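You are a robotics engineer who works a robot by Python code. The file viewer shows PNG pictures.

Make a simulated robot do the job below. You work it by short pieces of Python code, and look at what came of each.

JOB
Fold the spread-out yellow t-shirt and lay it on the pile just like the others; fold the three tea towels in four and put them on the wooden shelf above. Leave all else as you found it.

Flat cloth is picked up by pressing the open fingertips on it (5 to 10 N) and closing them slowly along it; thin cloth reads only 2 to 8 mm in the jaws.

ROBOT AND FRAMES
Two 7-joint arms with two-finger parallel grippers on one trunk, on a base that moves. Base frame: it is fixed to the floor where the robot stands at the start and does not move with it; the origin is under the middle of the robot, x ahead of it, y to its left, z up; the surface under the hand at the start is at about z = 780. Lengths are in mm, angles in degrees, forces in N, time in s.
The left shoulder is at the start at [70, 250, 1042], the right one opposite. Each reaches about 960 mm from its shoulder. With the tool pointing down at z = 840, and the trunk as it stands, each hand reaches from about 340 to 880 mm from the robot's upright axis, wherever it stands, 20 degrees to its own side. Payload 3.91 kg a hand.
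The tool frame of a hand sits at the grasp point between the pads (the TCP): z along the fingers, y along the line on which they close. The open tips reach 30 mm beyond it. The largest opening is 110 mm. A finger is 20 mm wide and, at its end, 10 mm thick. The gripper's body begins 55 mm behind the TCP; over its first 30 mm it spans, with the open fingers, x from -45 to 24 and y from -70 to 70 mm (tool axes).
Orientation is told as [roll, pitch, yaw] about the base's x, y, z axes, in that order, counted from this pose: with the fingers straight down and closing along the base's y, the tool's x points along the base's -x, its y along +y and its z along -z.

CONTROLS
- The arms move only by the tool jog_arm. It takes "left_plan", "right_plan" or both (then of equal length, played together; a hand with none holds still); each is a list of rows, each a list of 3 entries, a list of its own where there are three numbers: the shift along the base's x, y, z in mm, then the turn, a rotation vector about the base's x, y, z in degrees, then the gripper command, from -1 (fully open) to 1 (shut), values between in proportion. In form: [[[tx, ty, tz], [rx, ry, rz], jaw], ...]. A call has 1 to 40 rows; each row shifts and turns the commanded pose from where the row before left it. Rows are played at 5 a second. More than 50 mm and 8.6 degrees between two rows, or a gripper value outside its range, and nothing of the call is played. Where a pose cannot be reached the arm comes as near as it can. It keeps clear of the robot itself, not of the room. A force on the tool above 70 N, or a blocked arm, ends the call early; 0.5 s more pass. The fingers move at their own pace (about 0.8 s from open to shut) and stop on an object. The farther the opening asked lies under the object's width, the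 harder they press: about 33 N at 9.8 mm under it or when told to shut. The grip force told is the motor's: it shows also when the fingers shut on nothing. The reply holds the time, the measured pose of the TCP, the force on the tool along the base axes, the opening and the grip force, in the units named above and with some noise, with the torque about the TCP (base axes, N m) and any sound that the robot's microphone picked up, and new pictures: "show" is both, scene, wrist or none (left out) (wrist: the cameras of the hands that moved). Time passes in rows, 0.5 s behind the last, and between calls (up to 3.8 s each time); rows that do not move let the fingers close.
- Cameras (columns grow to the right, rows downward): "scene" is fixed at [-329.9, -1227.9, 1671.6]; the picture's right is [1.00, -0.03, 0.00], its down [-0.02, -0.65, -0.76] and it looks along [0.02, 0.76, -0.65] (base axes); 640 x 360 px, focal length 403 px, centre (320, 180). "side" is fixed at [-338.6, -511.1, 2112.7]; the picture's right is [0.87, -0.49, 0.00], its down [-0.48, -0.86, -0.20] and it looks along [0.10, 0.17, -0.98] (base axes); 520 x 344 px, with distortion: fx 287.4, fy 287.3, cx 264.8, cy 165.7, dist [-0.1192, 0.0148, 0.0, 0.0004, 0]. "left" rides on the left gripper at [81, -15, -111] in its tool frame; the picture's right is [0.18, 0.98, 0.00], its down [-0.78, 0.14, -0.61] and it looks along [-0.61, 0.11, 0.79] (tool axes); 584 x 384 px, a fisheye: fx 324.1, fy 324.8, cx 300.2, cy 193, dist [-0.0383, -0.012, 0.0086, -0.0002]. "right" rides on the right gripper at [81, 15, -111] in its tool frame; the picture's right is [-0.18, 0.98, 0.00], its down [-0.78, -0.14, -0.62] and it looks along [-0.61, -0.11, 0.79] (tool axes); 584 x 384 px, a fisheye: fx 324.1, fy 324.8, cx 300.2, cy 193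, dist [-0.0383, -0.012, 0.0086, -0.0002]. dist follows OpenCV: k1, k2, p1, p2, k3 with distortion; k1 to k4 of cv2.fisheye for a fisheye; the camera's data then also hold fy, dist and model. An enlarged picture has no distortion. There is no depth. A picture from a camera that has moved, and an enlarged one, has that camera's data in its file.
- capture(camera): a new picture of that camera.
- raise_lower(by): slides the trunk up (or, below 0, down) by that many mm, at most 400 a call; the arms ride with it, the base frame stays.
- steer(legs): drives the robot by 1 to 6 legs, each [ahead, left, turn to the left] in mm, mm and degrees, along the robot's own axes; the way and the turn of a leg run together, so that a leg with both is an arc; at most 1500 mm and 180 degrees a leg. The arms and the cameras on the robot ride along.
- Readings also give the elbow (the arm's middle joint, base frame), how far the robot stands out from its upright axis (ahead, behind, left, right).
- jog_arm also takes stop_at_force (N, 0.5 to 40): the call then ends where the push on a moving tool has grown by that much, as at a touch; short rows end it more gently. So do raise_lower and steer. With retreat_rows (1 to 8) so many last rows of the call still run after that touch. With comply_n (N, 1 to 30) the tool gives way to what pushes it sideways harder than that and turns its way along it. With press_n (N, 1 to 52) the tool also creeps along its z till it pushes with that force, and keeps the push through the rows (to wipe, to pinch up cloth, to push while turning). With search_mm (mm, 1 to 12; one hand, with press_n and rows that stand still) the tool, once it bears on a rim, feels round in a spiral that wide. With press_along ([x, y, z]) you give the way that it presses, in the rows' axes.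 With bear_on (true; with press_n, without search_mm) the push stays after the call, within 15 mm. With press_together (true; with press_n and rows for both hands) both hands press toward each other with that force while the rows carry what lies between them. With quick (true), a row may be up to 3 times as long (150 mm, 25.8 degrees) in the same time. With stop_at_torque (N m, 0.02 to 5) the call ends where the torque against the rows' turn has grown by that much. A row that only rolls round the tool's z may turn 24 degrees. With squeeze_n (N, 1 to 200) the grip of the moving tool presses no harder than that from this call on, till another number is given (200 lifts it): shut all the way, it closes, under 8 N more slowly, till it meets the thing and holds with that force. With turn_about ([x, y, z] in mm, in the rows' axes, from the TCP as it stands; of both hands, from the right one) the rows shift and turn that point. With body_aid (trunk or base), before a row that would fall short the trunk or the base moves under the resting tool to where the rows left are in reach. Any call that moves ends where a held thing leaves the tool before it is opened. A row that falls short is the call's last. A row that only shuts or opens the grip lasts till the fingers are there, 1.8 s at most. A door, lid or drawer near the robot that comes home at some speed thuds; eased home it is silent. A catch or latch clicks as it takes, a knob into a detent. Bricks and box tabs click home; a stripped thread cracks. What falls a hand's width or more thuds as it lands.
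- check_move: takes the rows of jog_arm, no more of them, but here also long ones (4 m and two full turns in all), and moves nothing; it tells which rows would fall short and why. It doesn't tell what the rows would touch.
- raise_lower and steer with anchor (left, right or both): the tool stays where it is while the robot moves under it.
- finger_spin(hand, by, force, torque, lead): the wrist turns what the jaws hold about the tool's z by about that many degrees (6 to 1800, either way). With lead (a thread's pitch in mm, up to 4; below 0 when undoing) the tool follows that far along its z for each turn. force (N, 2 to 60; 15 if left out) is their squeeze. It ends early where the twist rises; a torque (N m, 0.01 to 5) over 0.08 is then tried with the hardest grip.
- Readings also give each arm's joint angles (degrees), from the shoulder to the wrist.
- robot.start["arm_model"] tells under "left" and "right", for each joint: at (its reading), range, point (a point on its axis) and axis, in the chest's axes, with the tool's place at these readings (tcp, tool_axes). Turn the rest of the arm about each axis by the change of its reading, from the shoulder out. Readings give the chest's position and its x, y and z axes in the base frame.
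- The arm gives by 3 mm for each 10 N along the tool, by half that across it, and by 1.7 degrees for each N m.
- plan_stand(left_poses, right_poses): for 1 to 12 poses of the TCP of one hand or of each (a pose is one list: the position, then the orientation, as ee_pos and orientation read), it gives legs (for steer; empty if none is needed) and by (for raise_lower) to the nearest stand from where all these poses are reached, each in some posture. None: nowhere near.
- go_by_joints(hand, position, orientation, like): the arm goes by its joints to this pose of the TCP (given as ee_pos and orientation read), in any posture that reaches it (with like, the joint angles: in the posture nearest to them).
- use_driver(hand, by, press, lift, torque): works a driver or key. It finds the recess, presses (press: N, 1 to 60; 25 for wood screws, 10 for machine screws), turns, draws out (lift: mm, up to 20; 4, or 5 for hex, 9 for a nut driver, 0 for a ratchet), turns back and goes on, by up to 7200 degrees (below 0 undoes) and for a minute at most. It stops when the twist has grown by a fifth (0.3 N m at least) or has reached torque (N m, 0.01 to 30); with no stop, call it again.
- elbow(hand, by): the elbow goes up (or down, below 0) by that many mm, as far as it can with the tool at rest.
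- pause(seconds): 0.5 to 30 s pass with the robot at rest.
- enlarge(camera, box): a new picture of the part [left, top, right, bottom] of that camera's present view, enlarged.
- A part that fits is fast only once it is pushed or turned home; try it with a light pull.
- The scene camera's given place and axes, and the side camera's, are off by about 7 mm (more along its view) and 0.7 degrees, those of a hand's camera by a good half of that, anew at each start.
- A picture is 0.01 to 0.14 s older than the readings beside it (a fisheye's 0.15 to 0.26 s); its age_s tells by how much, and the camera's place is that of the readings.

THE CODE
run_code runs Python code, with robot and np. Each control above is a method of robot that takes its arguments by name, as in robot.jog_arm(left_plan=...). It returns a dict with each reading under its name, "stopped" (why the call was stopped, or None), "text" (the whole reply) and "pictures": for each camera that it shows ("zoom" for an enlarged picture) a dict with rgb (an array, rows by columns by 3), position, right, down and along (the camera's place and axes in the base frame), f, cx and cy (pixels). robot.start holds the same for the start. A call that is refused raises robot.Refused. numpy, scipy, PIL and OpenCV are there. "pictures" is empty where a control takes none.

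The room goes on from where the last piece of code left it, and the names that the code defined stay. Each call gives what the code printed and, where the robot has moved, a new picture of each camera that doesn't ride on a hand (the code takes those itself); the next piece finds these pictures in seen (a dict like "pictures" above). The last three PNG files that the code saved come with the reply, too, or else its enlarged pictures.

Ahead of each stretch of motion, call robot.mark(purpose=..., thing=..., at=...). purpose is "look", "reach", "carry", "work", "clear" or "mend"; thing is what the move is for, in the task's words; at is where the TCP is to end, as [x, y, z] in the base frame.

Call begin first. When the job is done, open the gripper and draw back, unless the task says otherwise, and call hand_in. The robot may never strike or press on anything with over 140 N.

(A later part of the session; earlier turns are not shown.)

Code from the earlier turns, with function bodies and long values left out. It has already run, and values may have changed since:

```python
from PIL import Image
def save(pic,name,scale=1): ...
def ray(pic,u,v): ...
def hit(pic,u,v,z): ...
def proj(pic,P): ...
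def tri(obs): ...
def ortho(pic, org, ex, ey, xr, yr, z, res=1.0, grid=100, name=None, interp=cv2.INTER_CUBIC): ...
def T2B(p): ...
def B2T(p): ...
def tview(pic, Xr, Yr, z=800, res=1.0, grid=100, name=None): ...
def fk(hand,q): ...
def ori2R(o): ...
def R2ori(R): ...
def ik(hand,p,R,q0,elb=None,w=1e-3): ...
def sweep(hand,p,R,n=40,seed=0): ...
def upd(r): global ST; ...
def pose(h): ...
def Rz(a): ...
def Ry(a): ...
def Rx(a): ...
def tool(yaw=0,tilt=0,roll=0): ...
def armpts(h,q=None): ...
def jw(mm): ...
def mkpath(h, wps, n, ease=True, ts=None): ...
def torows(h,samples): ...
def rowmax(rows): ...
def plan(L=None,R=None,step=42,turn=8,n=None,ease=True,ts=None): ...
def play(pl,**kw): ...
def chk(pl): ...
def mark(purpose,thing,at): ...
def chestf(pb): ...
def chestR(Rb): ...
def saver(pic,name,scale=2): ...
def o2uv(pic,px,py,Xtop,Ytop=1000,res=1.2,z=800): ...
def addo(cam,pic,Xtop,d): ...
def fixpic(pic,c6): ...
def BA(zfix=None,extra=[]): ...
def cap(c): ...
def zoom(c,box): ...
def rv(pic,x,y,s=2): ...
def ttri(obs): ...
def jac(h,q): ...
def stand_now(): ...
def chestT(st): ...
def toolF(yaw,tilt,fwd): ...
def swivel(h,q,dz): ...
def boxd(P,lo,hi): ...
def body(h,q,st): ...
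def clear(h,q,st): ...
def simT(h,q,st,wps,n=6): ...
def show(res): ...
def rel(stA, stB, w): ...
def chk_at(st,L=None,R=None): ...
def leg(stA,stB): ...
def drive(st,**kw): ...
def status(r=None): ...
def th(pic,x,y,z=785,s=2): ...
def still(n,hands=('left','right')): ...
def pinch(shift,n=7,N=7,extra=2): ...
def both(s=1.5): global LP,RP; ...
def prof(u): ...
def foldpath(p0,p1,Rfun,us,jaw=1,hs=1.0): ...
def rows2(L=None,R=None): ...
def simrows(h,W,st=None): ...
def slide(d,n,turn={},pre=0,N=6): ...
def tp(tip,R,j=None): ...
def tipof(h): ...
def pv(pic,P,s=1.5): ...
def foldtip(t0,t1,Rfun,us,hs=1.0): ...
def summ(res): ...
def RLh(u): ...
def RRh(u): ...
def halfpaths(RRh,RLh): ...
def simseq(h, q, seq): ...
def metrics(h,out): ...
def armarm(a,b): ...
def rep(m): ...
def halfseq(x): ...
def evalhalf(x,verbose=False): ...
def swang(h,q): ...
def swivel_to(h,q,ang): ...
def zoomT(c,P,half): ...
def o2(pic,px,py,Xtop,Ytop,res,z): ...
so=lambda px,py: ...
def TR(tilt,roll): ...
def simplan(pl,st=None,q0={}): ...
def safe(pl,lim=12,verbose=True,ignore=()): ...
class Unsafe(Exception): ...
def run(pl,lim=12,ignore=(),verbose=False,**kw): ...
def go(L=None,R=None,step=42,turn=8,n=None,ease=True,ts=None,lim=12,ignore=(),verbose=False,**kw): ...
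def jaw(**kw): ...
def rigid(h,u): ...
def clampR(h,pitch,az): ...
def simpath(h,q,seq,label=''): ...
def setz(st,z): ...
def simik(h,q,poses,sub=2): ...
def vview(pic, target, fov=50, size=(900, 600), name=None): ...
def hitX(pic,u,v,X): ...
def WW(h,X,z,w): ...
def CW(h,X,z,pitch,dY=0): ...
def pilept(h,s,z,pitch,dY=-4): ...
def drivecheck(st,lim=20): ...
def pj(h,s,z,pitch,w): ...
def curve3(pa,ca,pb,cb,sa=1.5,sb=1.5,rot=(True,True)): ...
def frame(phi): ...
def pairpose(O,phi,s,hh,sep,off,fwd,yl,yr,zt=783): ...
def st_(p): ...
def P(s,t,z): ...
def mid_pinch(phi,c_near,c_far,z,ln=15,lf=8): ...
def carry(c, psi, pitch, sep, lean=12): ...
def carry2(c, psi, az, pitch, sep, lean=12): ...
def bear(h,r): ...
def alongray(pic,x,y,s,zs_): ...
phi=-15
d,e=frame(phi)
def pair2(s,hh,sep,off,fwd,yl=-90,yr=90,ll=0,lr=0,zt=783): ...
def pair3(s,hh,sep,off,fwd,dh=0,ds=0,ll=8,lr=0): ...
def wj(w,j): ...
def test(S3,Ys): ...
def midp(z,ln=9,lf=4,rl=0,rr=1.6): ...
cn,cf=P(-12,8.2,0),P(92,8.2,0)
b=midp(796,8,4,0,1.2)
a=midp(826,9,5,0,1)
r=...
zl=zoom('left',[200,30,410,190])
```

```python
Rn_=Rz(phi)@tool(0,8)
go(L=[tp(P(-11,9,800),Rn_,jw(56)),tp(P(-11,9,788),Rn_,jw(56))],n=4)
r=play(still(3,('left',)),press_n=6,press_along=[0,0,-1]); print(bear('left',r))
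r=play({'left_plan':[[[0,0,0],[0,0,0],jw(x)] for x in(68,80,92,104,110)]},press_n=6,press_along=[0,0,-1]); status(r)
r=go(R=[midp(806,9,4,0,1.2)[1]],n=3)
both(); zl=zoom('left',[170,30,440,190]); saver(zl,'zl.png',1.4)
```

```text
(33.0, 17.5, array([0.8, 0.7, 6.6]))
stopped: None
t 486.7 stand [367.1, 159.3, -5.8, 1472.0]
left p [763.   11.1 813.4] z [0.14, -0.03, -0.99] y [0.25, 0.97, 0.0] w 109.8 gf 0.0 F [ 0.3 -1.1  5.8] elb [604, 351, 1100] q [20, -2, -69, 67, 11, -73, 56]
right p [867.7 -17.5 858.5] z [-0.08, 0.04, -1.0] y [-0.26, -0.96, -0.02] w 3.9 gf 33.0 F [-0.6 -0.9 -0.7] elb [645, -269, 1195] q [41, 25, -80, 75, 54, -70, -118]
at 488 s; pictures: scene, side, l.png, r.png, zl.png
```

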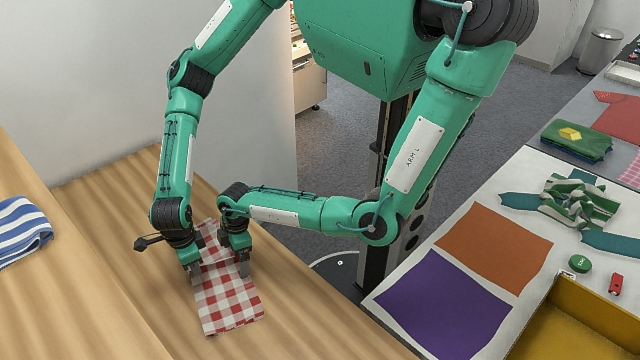

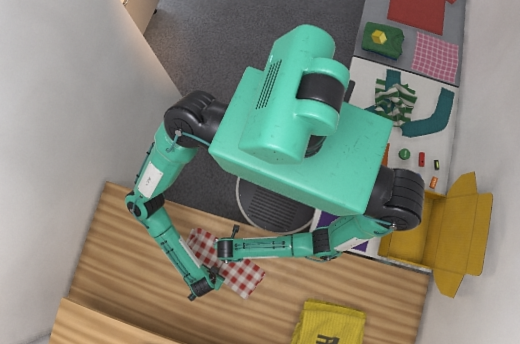

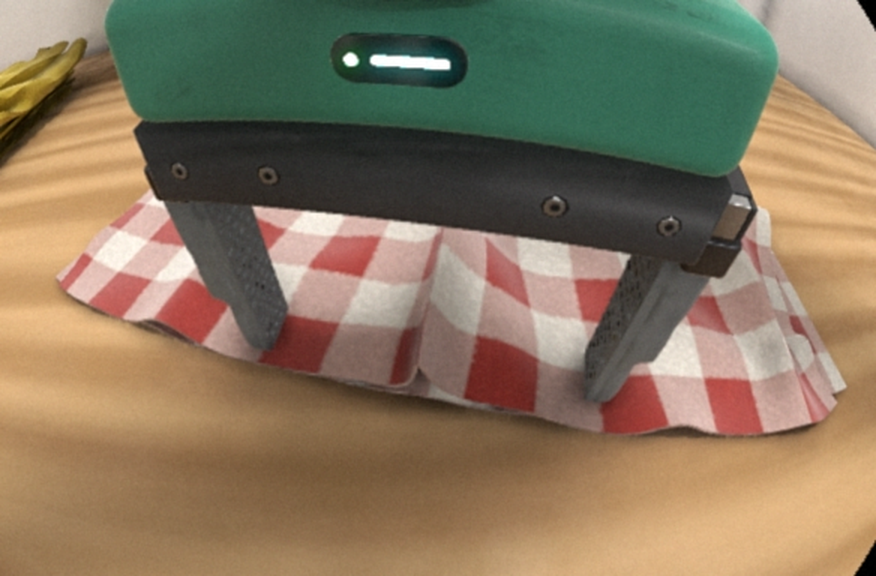

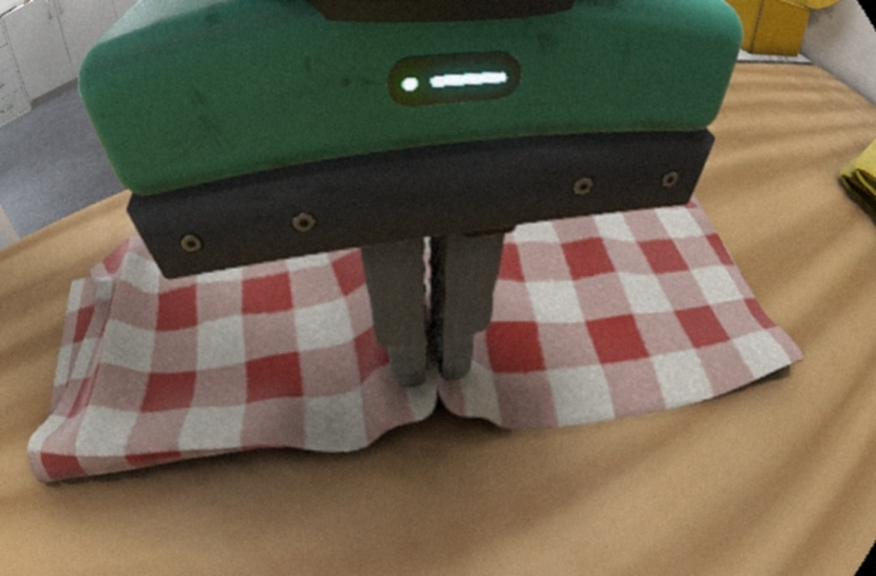

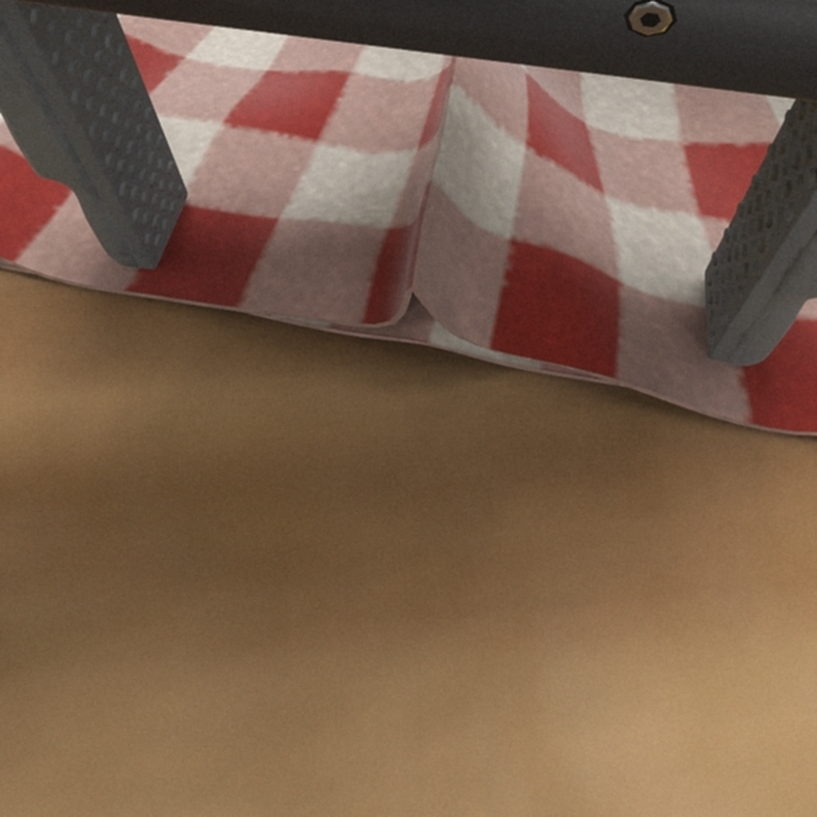

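```python
print([st_(th(zl,x,y,z,1.4)) for x,y,z in[(125,292,786),(240,305,786),(366,323,788),(412,293,800),(492,345,788),(615,377,786),(750,425,786),(430,343,788)]])
Rn_=Rz(phi)@Rx(0.3)@tool(0,6)
go(L=[tp(P(-10,9,802),Rn_,jw(104)),tp(P(-8,9,803),Rn_,jw(54)),tp(P(-8,9,788),Rn_,jw(54))],n=6,ts=[0.3,0.7,1],ease=False)
r=play(still(4,('left',)),press_n=8,press_along=[0,0,-1]); print(bear('left',r),st_(tipof('left')))
r=play({'left_plan':[[[0,0,0],[0,0,0],jw(x)] for x in(47,40,33)]},press_n=8,press_along=[0,0,-1]); status(r); print(bear('left',r))
both(); zl=zoom('left',[220,50,390,190]); saver(zl,'zl.png',1.3)
```

```text
[array([-29.5,  62.8]), array([-28.2,  40.8]), array([-28.9,  16.7]), array([-29.6,   8.3]), array([-29.1,  -6.1]), array([-30.2, -27.8]), array([-35. , -50.1]), array([-30.8,   4.7])]
(1.8, 12.6, array([-0.7,  1.9,  9.1])) [-8.9 10.1]
stopped: None
t 496.8 stand [367.1, 159.3, -5.8, 1472.3]
left p [766.   12.1 813.3] z [0.1, -0.02, -0.99] y [0.26, 0.97, 0.0] w 33.4 gf 0.4 F [0.9 0.5 8.2] elb [606, 346, 1102] q [21, -3, -68, 66, 13, -74, 54]
right p [867.6 -16.9 840.2] z [-0.05, 0.04, -1.0] y [-0.26, -0.97, -0.02] w 3.9 gf 33.0 F [ 0.2 -0.5 -0.4] elb [641, -263, 1189] q [40, 24, -81, 73, 52, -67, -118]
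(6.4, 14.6, array([0.9, 0.5, 8.2]))
at 497 s; pictures: scene, side, l.png, r.png, zl.png
```

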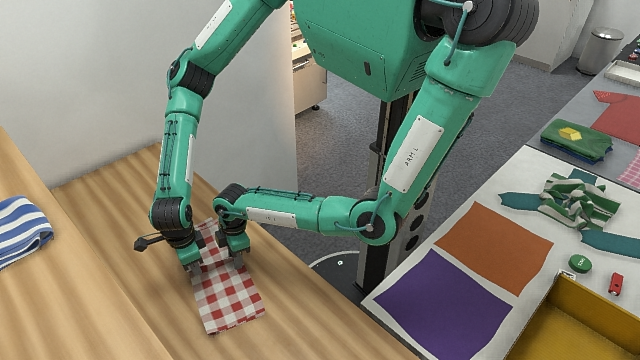

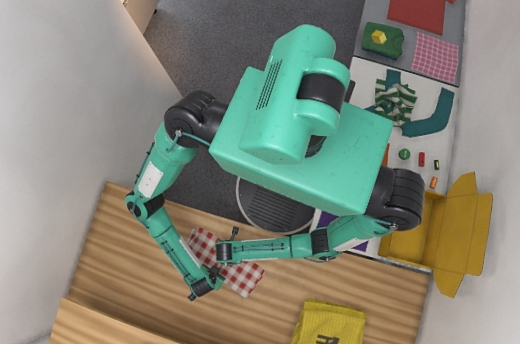

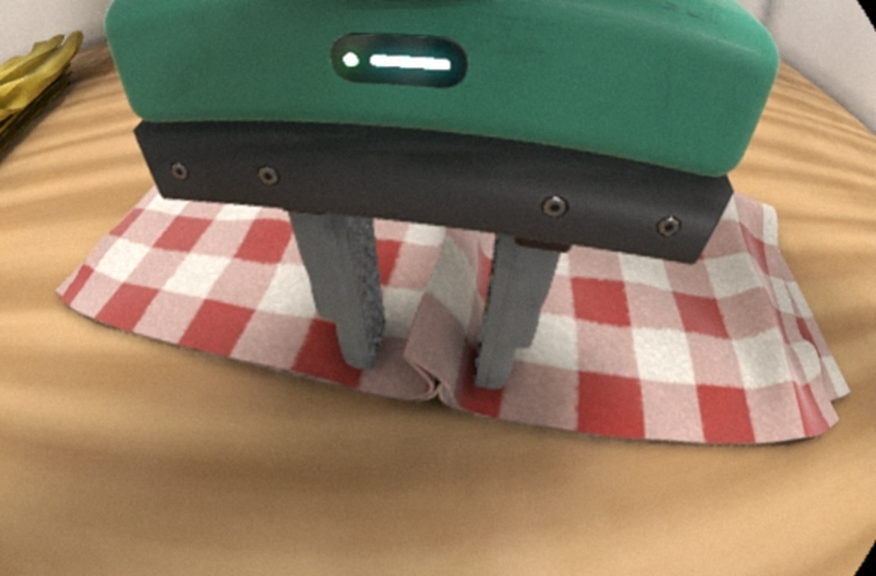

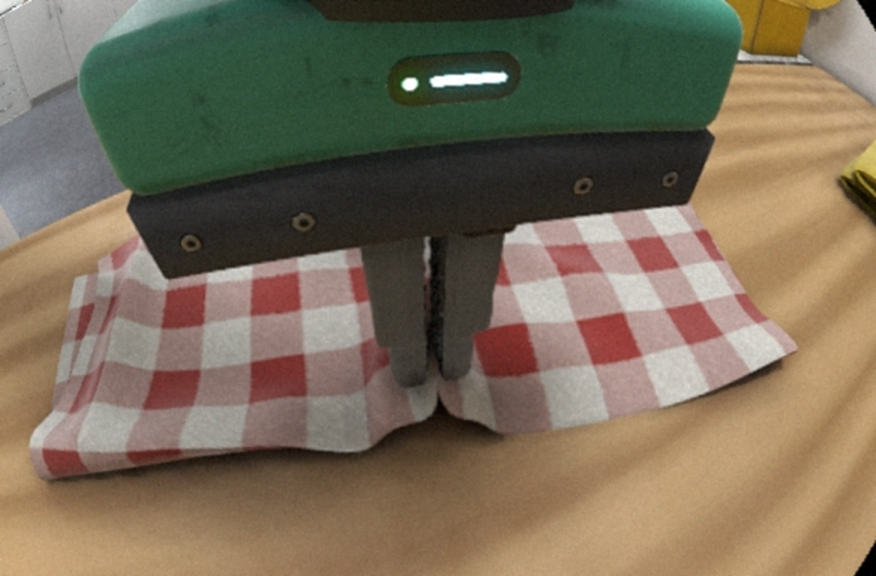

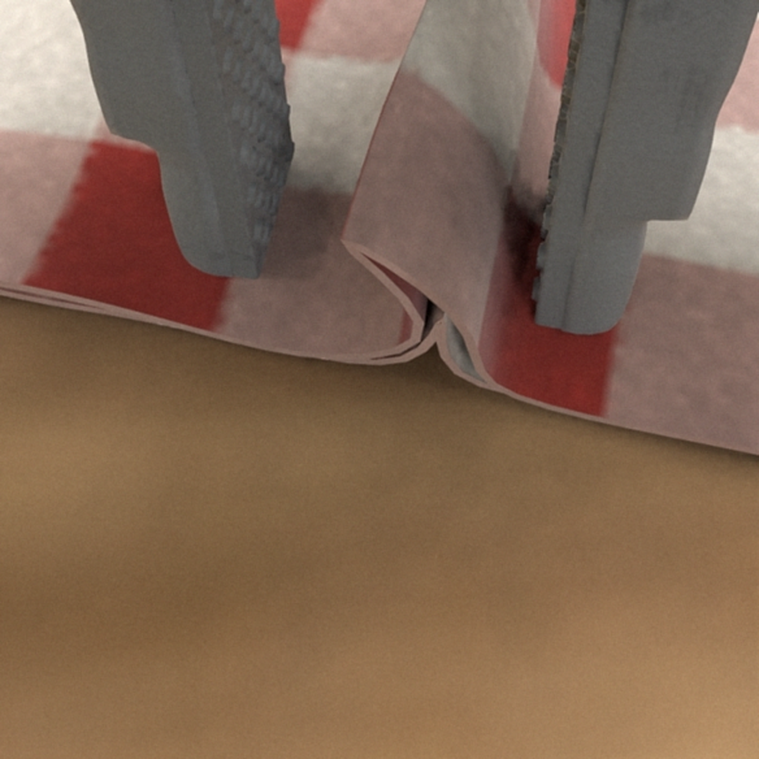

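```python
t0=tipof('left'); p,R=pose('left')
r=play({'left_plan':[[[0,0,5.5],[0,0,0],jw(33)],[T2B(-3*e).tolist(),[0,0,0],jw(27)],[T2B(-2.5*e).tolist(),[0,0,0],jw(22)],[[0,0,-3],[0,0,0],jw(22)]]}); status(r)
r=play(still(3,('left',)),press_n=7,press_along=[0,0,-1]); print(bear('left',r))
zl=zoom('left',[220,50,390,190]); saver(zl,'zl0.png',1.1)
r=play({'left_plan':[[[0,0,0],[0,0,0],j] for j in(jw(14),1.0)]},press_n=6,press_along=[0,0,-1]); status(r)
zl=zoom('left',[220,50,390,190]); saver(zl,'zl.png',1.1)
```

```text
stopped: None
t 498.0 stand [367.1, 159.3, -5.8, 1472.1]
left p [764.3   7.2 813.7] z [0.1, -0.02, -1.0] y [0.26, 0.97, 0.01] w 22.0 gf 0.2 F [ 0.9 -0.1  1.6] elb [605, 342, 1103] q [21, -4, -68, 66, 13, -74, 55]
right p [867.7 -17.  840.2] z [-0.06, 0.04, -1.0] y [-0.26, -0.97, -0.02] w 3.9 gf 33.2 F [ 0.6 -0.6 -0.2] elb [641, -263, 1189] q [40, 24, -81, 73, 52, -67, -118]
(10.6, 15.3, array([1.1, 0.2, 6.7]))
stopped: None
t 500.5 stand [367.1, 159.3, -5.8, 1472.0]
left p [764.4   6.9 813.6] z [0.1, -0.02, -0.99] y [0.26, 0.97, 0.0] w 3.9 gf 32.7 F [-0.1 -1.1  3.6] elb [606, 342, 1102] q [21, -4, -68, 66, 13, -74, 54]
right p [867.6 -17.1 840. ] z [-0.06, 0.04, -1.0] y [-0.26, -0.97, -0.02] w 3.9 gf 33.0 F [ 0.5 -0.5 -0.2] elb [641, -263, 1189] q [40, 24, -81, 73, 52, -67, -118]
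at 501 s; pictures: scene, side, zl0.png, zl.png
```

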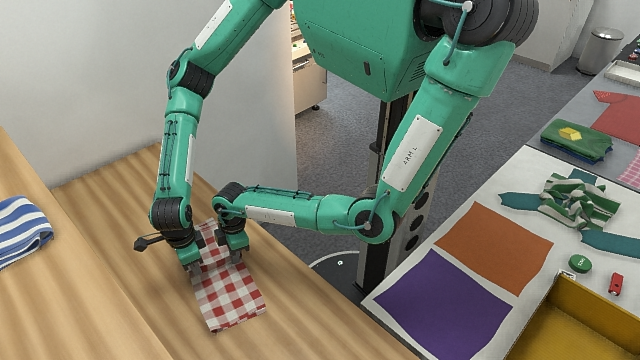

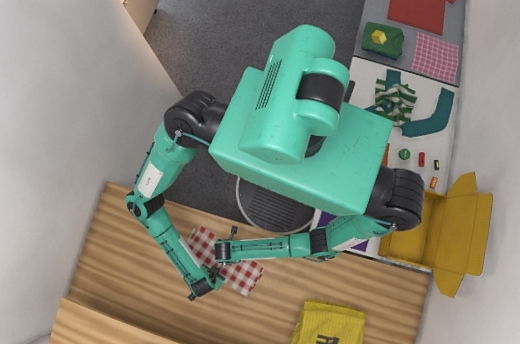

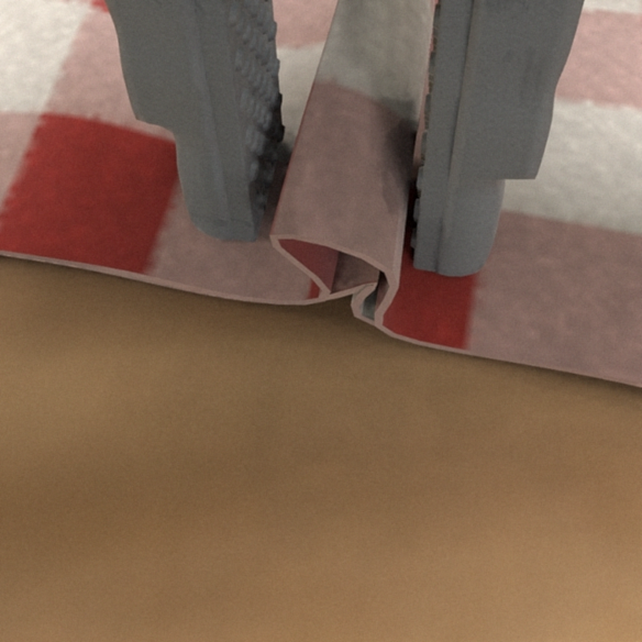

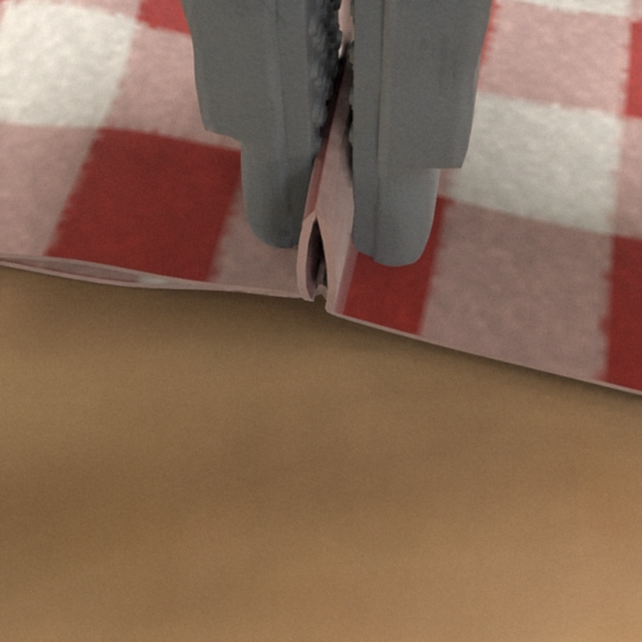

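```python
tl,tr=tipof('left'),tipof('right'); cm=(tl+tr)/2; sep=101; print(tl,tr,np.linalg.norm((tl-tr)[:2]))
W=[carry2([cm[0],cm[1],850],phi+91,0,1,sep,7),carry2([cm[0],cm[1],915],phi+90,0,3,sep,9)]
mark('work','red checked tea towel',[cm[0],cm[1],1010])
r=go(L=[w[0] for w in W],R=[w[1] for w in W],step=30,turn=6,verbose=True); status(r)
both()
```

```text
[767.4   6.2 783.8] [865.9 -16.  810.1] 100.98952532943903
left {'err': np.float64(0.1), 'cl': {'chest': 28}, 'jm': [87, 20, 79, 54, 151, 24, 113]} qend [22, 1, -68, 90, 10, -91, 59]
right {'err': np.float64(0.1), 'cl': {}, 'jm': [107, 47, 67, 56, 106, 35, 54]} qend [46, 29, -78, 88, 58, -80, -114]
arm-arm 22
stopped: None
t 502.2 stand [367.1, 159.3, -5.8, 1472.6]
left p [761.9  10.8 939.4] z [0.2, -0.04, -0.98] y [0.26, 0.97, 0.01] w 3.9 gf 33.5 F [ 2.1 -1.2 -1.3] elb [614, 374, 1103] q [21, 1, -68, 90, 10, -91, 59]
right p [868.  -19.  948.1] z [-0.11, 0.04, -0.99] y [-0.25, -0.97, -0.01] w 3.9 gf 32.9 F [-1.8 -0.4  0. ] elb [654, -301, 1226] q [46, 29, -78, 88, 58, -80, -114]
at 502 s; pictures: scene, side, l.png, r.png
```

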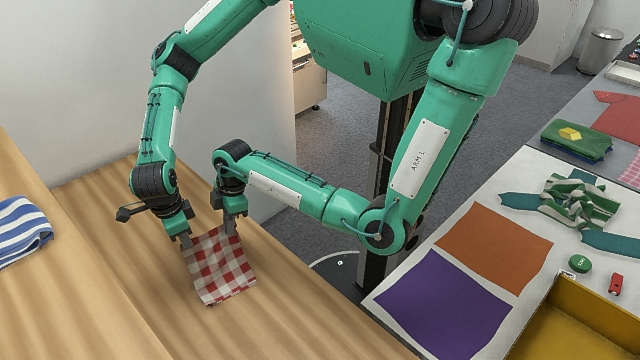

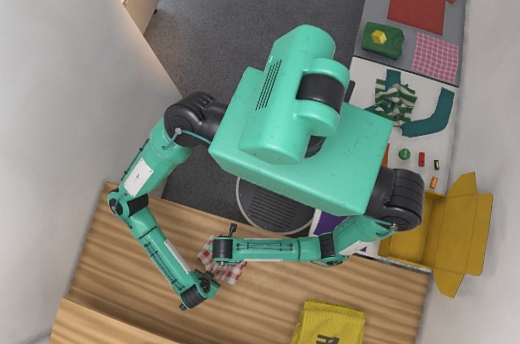

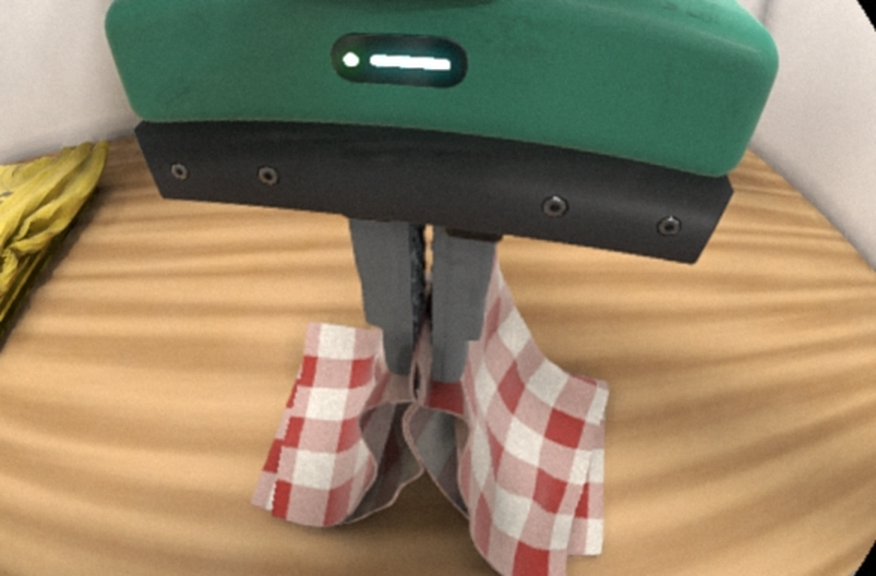

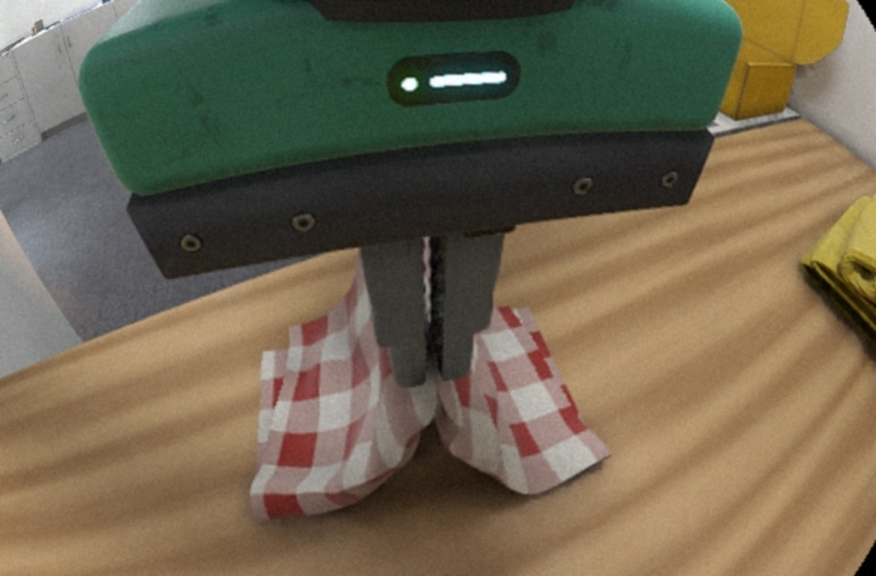

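```python
Ys=150; sep=99
W=[carry2([cm[0]+5,cm[1],990],phi+82,0,12,sep,9),carry2([cm[0]+60,cm[1]+30,1075],25,0,30,sep,10),carry([955,Ys-50,1205],8,46,sep,10),carry([1000,Ys-5,1340],0,58,sep,10),carry([1100,Ys,1375],0,60,sep,10),carry([1312,Ys,1358],0,58,sep,10)]
mark('carry','red checked tea towel',W[-1][0][0])
r=go(L=[w[0] for w in W],R=[w[1] for w in W],step=34,turn=6,verbose=True); status(r)
both()
```

```text
left {'err': np.float64(0.3), 'cl': {'chest': 48}, 'jm': [88, 24, 66, 18, 126, 16, 114]} qend [80, 20, -70, 62, 38, -52, -42]
right {'err': np.float64(0.3), 'cl': {}, 'jm': [94, 20, 70, 24, 106, 26, 59]} qend [76, -3, -50, 43, 30, -50, -61]
arm-arm 25
stopped: None
t 510.7 stand [367.1, 159.3, -5.8, 1472.1]
left p [1286.5  203.9 1374.5] z [0.83, -0.18, -0.52] y [0.53, -0.0, 0.85] w 3.9 gf 32.7 F [ 0.1 -1.1 -1.8] elb [851, 485, 1416] q [80, 21, -70, 63, 38, -53, -41]
right p [1286.5   95.  1373.1] z [0.84, 0.17, -0.52] y [-0.53, -0.0, -0.85] w 3.6 gf 32.4 F [ 0.8  1.1 -0.8] elb [803, -108, 1385] q [76, -2, -50, 46, 28, -51, -60]
at 511 s; pictures: scene, side, l.png, r.png
```

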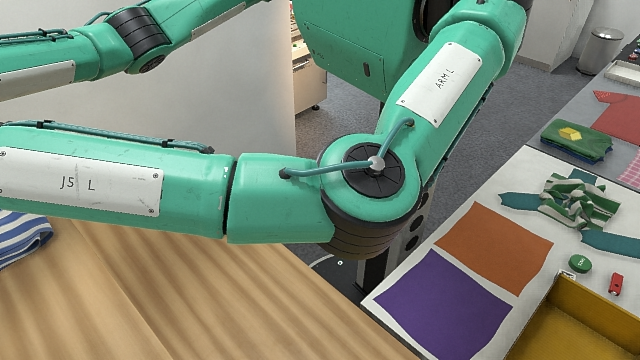

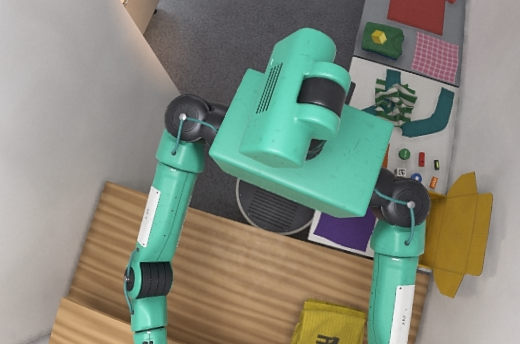

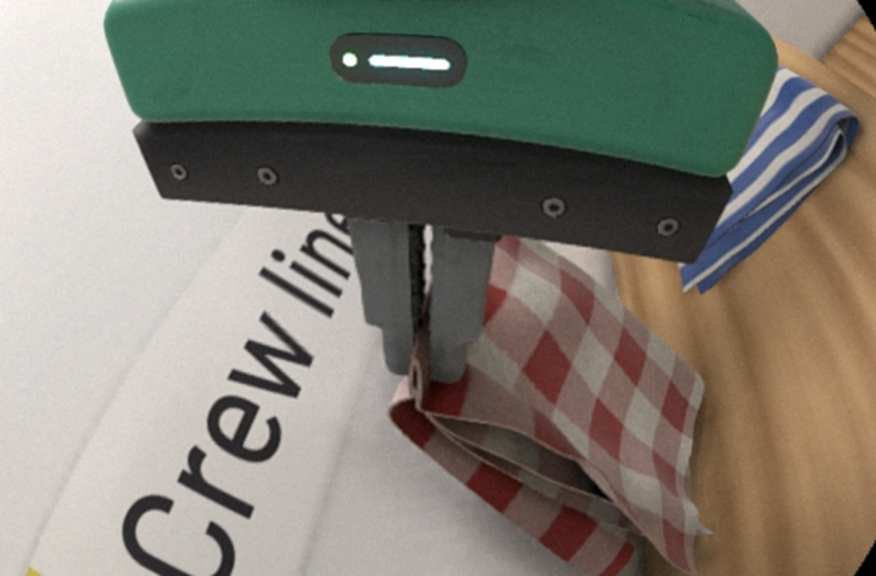

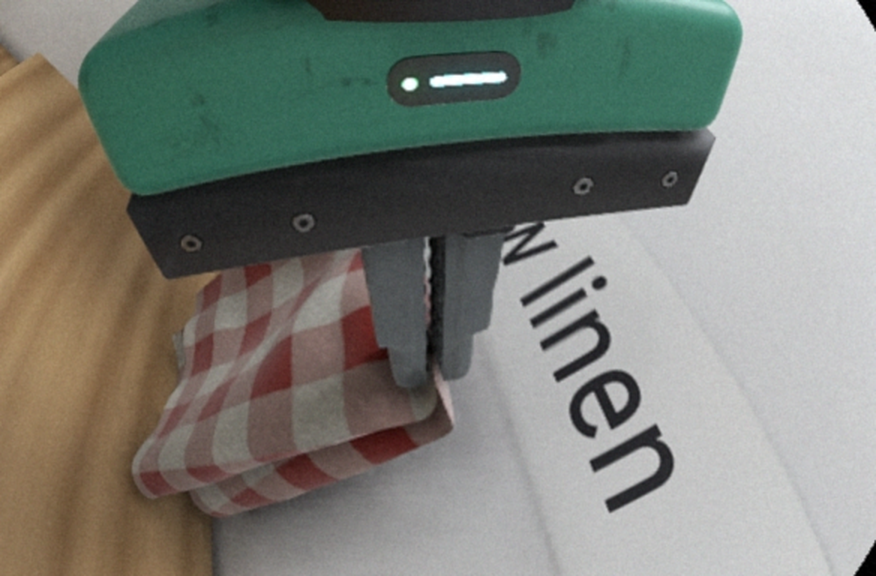

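```python
W=[carry([1303,Ys,1326],0,58,sep,10),carry([1255,Ys,1286],0,57,sep,10),carry([1185,Ys,1222],0,53,sep,10),carry([1126,Ys,1170],0,48,sep,10)]
mark('carry','red checked tea towel',W[-1][0][0])
r=go(L=[w[0] for w in W],R=[w[1] for w in W],step=22,turn=6,verbose=True,ignore=('shelf',)); status(r)
both()
zl=zoom('left',[250,20,450,240]); saver(zl,'zl.png',1.4)
```

```text
left {'err': np.float64(0.3), 'cl': {}, 'jm': [90, 44, 73, 47, 127, 51, 132]} qend [62, 33, -74, 97, 25, -64, -19]
right {'err': np.float64(0.3), 'cl': {}, 'jm': [95, 21, 92, 44, 136, 48, 112]} qend [50, 13, -55, 87, 19, -67, -43]
arm-arm 36
stopped: None
t 515.6 stand [367.1, 159.3, -5.8, 1471.8]
left p [1103.4  204.3 1189.6] z [0.73, -0.18, -0.66] y [0.67, -0.0, 0.74] w 3.9 gf 33.3 F [ 0.2 -1.1 -1.3] elb [791, 568, 1313] q [62, 33, -74, 96, 25, -64, -20]
right p [1104.8   95.6 1190.3] z [0.73, 0.17, -0.66] y [-0.67, 0.0, -0.74] w 3.6 gf 32.7 F [ 0.5  0.8 -0.4] elb [712, -197, 1226] q [50, 12, -55, 86, 19, -66, -44]
at 516 s; pictures: scene, side, l.png, r.png, zl.png
```

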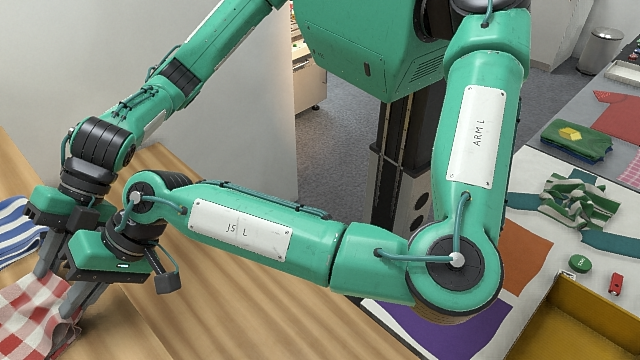

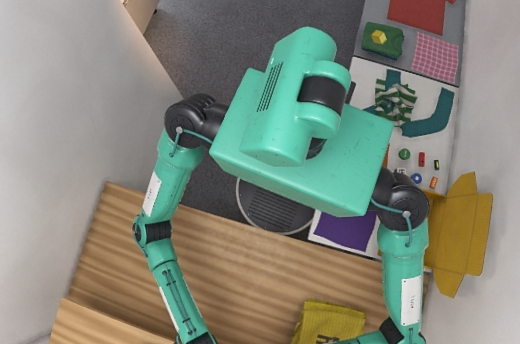

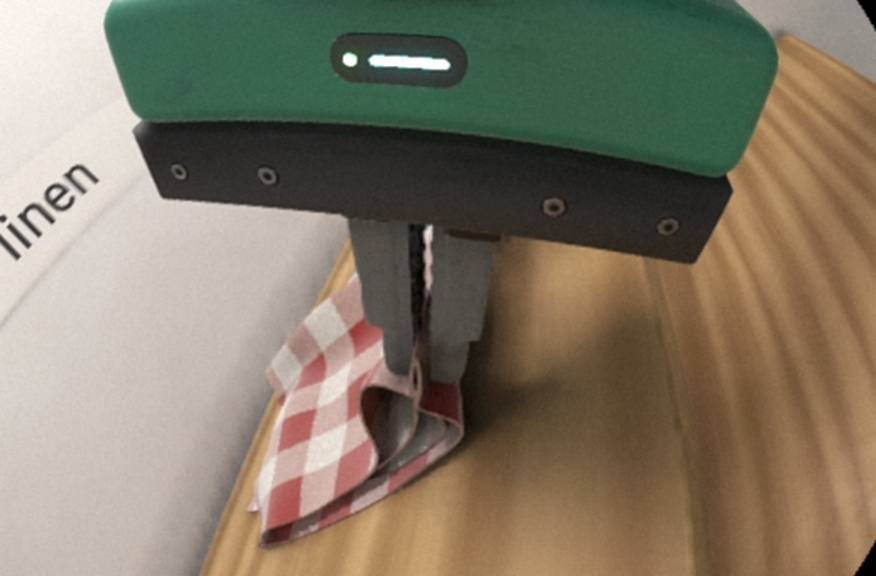

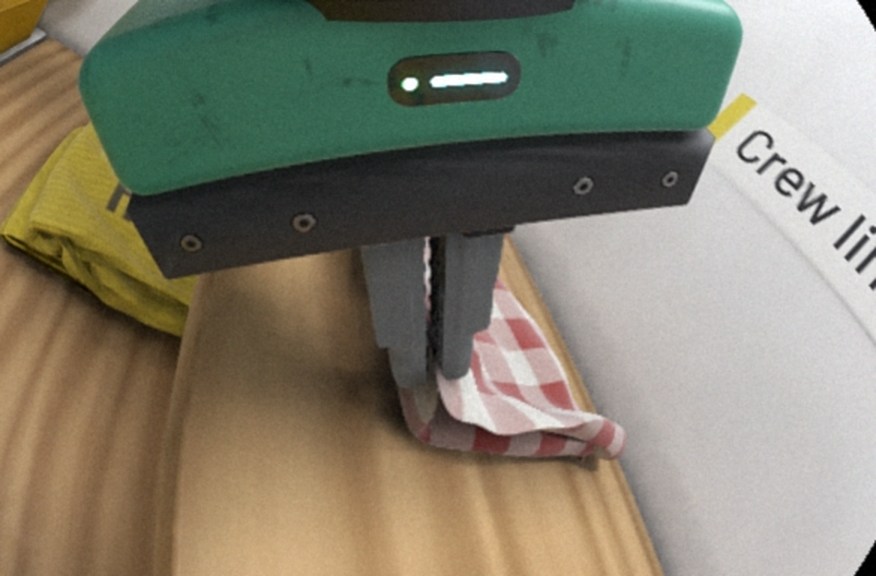

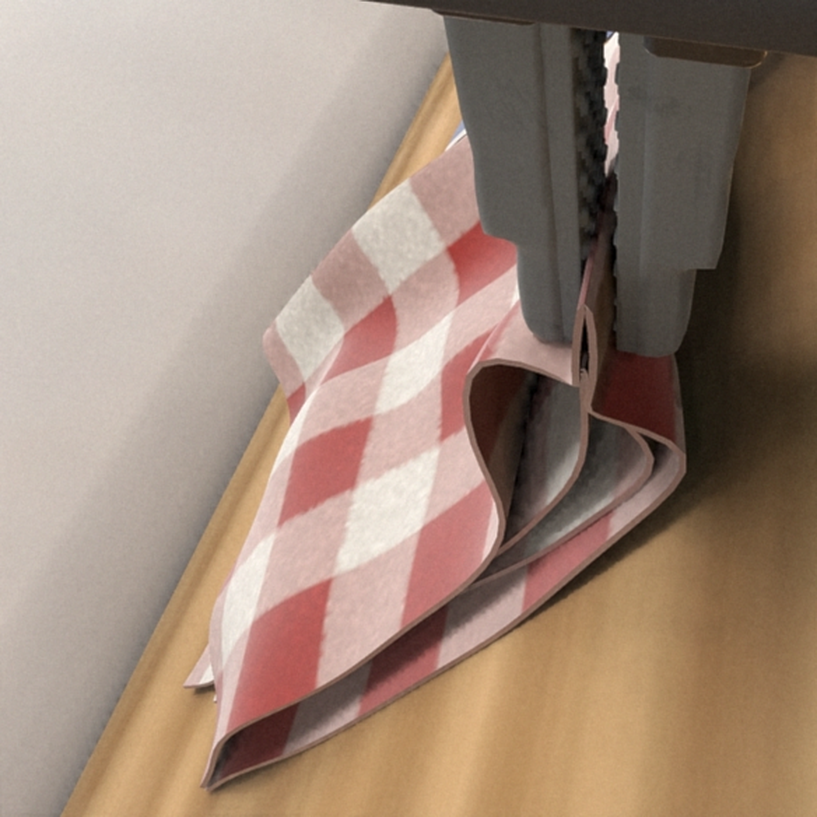

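```python
w=carry([1118,Ys,1159],0,45,sep,10)
r=go(L=[w[0]],R=[w[1]],n=2,ignore=('shelf',)); status(r)
mark('clear','red checked tea towel',[1100,Ys+70,1283])
W=[wj(carry([1121,Ys,1166],0,45,sep,10),jw(28)),wj(carry([1080,Ys,1170],0,45,sep+4,10),jw(32)),wj(carry([1070,Ys,1215],0,42,sep+20,11),jw(36)),wj(carry([1110,Ys,1265],0,35,sep+40,12),jw(36))]
r=go(L=[w[0] for w in W],R=[w[1] for w in W],n=12,ts=[0.25,0.55,0.75,1.0],ease=False,ignore=('shelf',),verbose=True); status(r)
both()
zl=zoom('left',[160,15,400,215]); saver(zl,'zl.png',1.5); zr=zoom('right',[180,0,440,210]); saver(zr,'zr.png',1.5)
a=tview(zl,(1050,1380),(10,290),1152,0.6,50); b=tview(zr,(1050,1380),(10,290),1152,0.6,50)
im=Image.new('RGB',(a.width*2,a.height)); im.paste(a,(0,0)); im.paste(b,(a.width,0)); im.save('a.png')
```

```text
stopped: None
t 517.1 stand [367.1, 159.3, -5.8, 1471.8]
left p [1098.1  204.2 1179.5] z [0.7, -0.18, -0.7] y [0.71, 0.0, 0.71] w 3.9 gf 32.8 F [ 0.  -1.   1.1] elb [791, 567, 1311] q [62, 32, -74, 96, 28, -65, -20]
right p [1096.2   95.8 1180. ] z [0.69, 0.17, -0.7] y [-0.71, 0.0, -0.7] w 3.6 gf 32.8 F [ 0.7  0.7 -0.3] elb [711, -197, 1224] q [49, 12, -55, 86, 21, -68, -44]
left {'err': np.float64(0.2), 'cl': {'shelf': 49}, 'jm': [99, 55, 73, 37, 114, 40, 143]} qend [71, 35, -68, 98, 50, -75, -29]
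right {'err': np.float64(0.2), 'cl': {}, 'jm': [111, 35, 92, 46, 127, 30, 123]} qend [59, 12, -48, 87, 37, -85, -49]
arm-arm 36
stopped: None
t 520.0 stand [367.1, 159.3, -5.8, 1471.8]
left p [1093.2  226.2 1288.1] z [0.56, -0.21, -0.8] y [0.82, -0.0, 0.57] w 35.8 gf 0.1 F [ 0.1 -1.1 -1.3] elb [804, 584, 1370] q [71, 36, -68, 98, 50, -76, -29]
right p [1094.1   73.8 1288.7] z [0.57, 0.21, -0.8] y [-0.82, -0.0, -0.58] w 34.5 gf 0.1 F [ 0.6  0.1 -0.6] elb [747, -205, 1280] q [59, 13, -48, 88, 37, -84, -49]
at 520 s; pictures: scene, side, zl.png, zr.png, a.png
```

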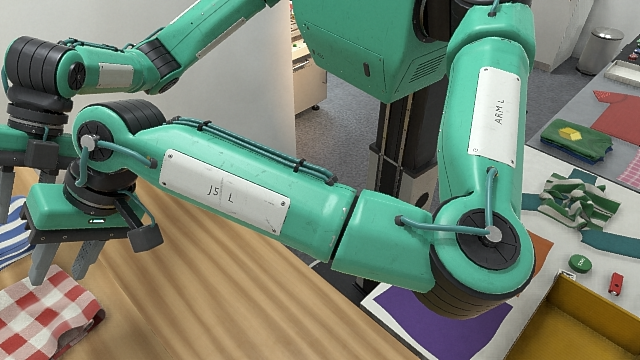

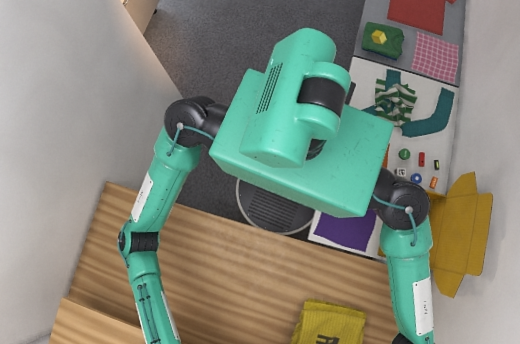

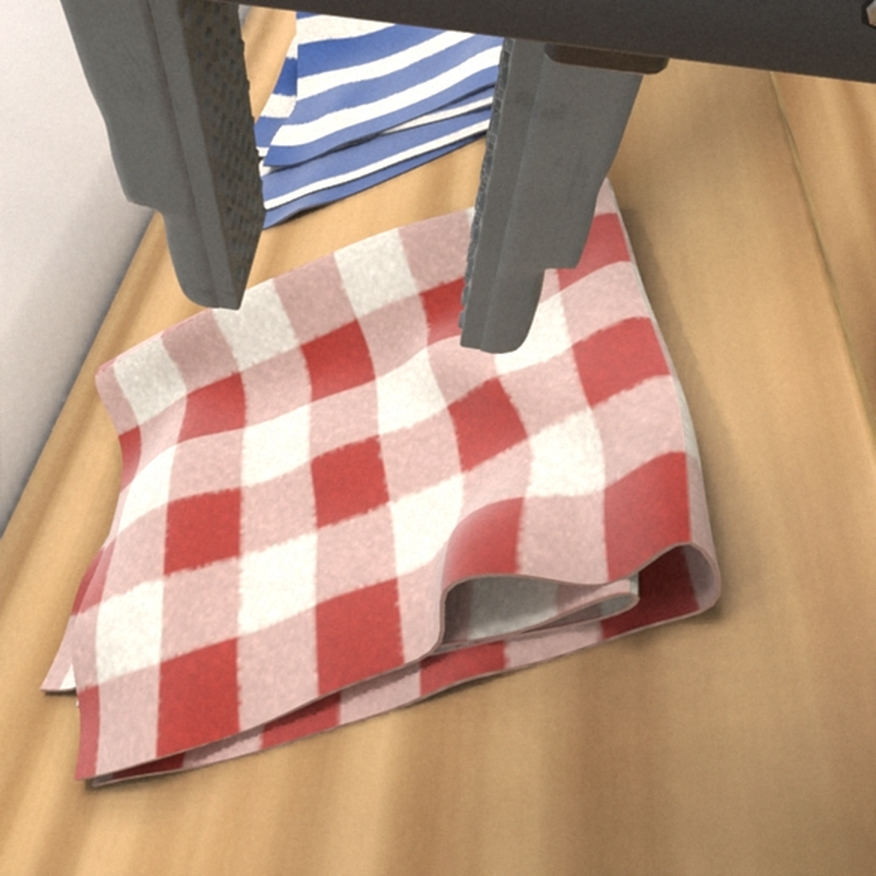

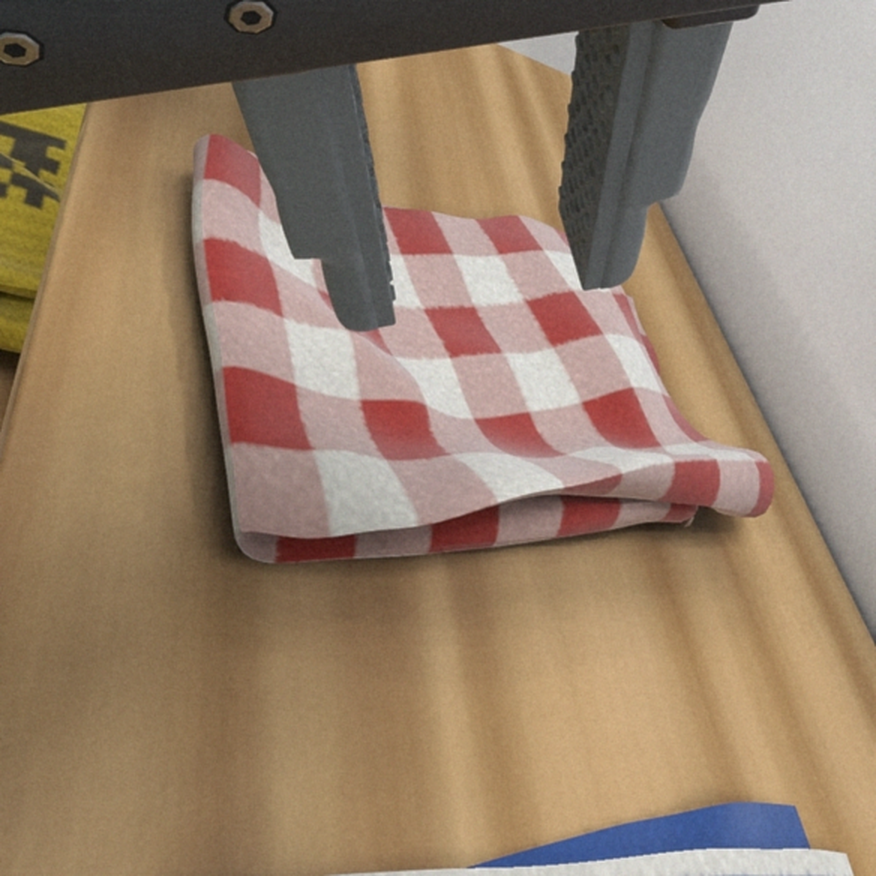

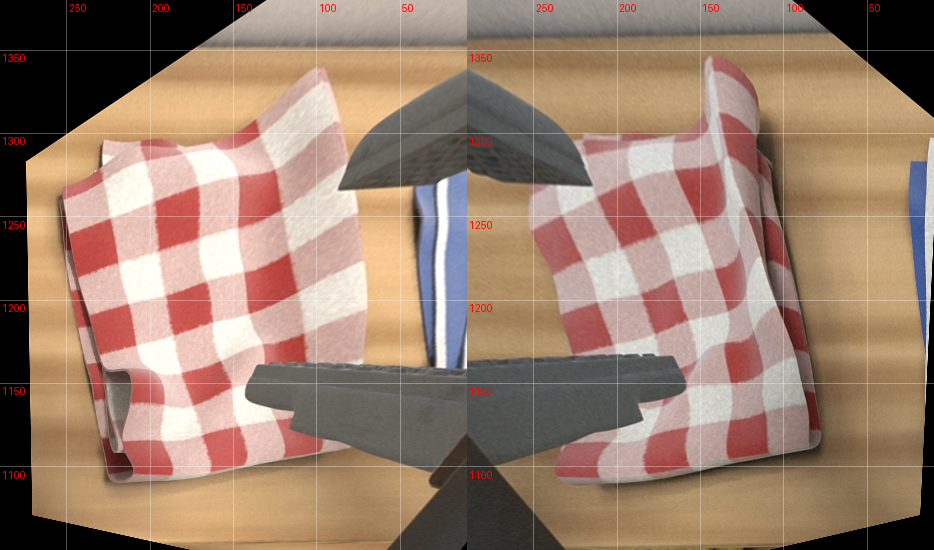

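```python
zs=zoom('scene',[520,150,630,250]); save(zs,'zs.png',1.5)
zc=zoom('side',[350,62,440,142]); save(zc,'zc.png',1.5)
a=tview(zc,(-330,50),(380,800),800,0.7,50); b=tview(zs,(-330,50),(380,800),800,0.7,50)
im=Image.new('RGB',(a.width*2,a.height)); im.paste(a,(0,0)); im.paste(b,(a.width,0)); im.save('a.png')
```

```text
at 520 s; pictures: zs.png, zc.png, a.png
```

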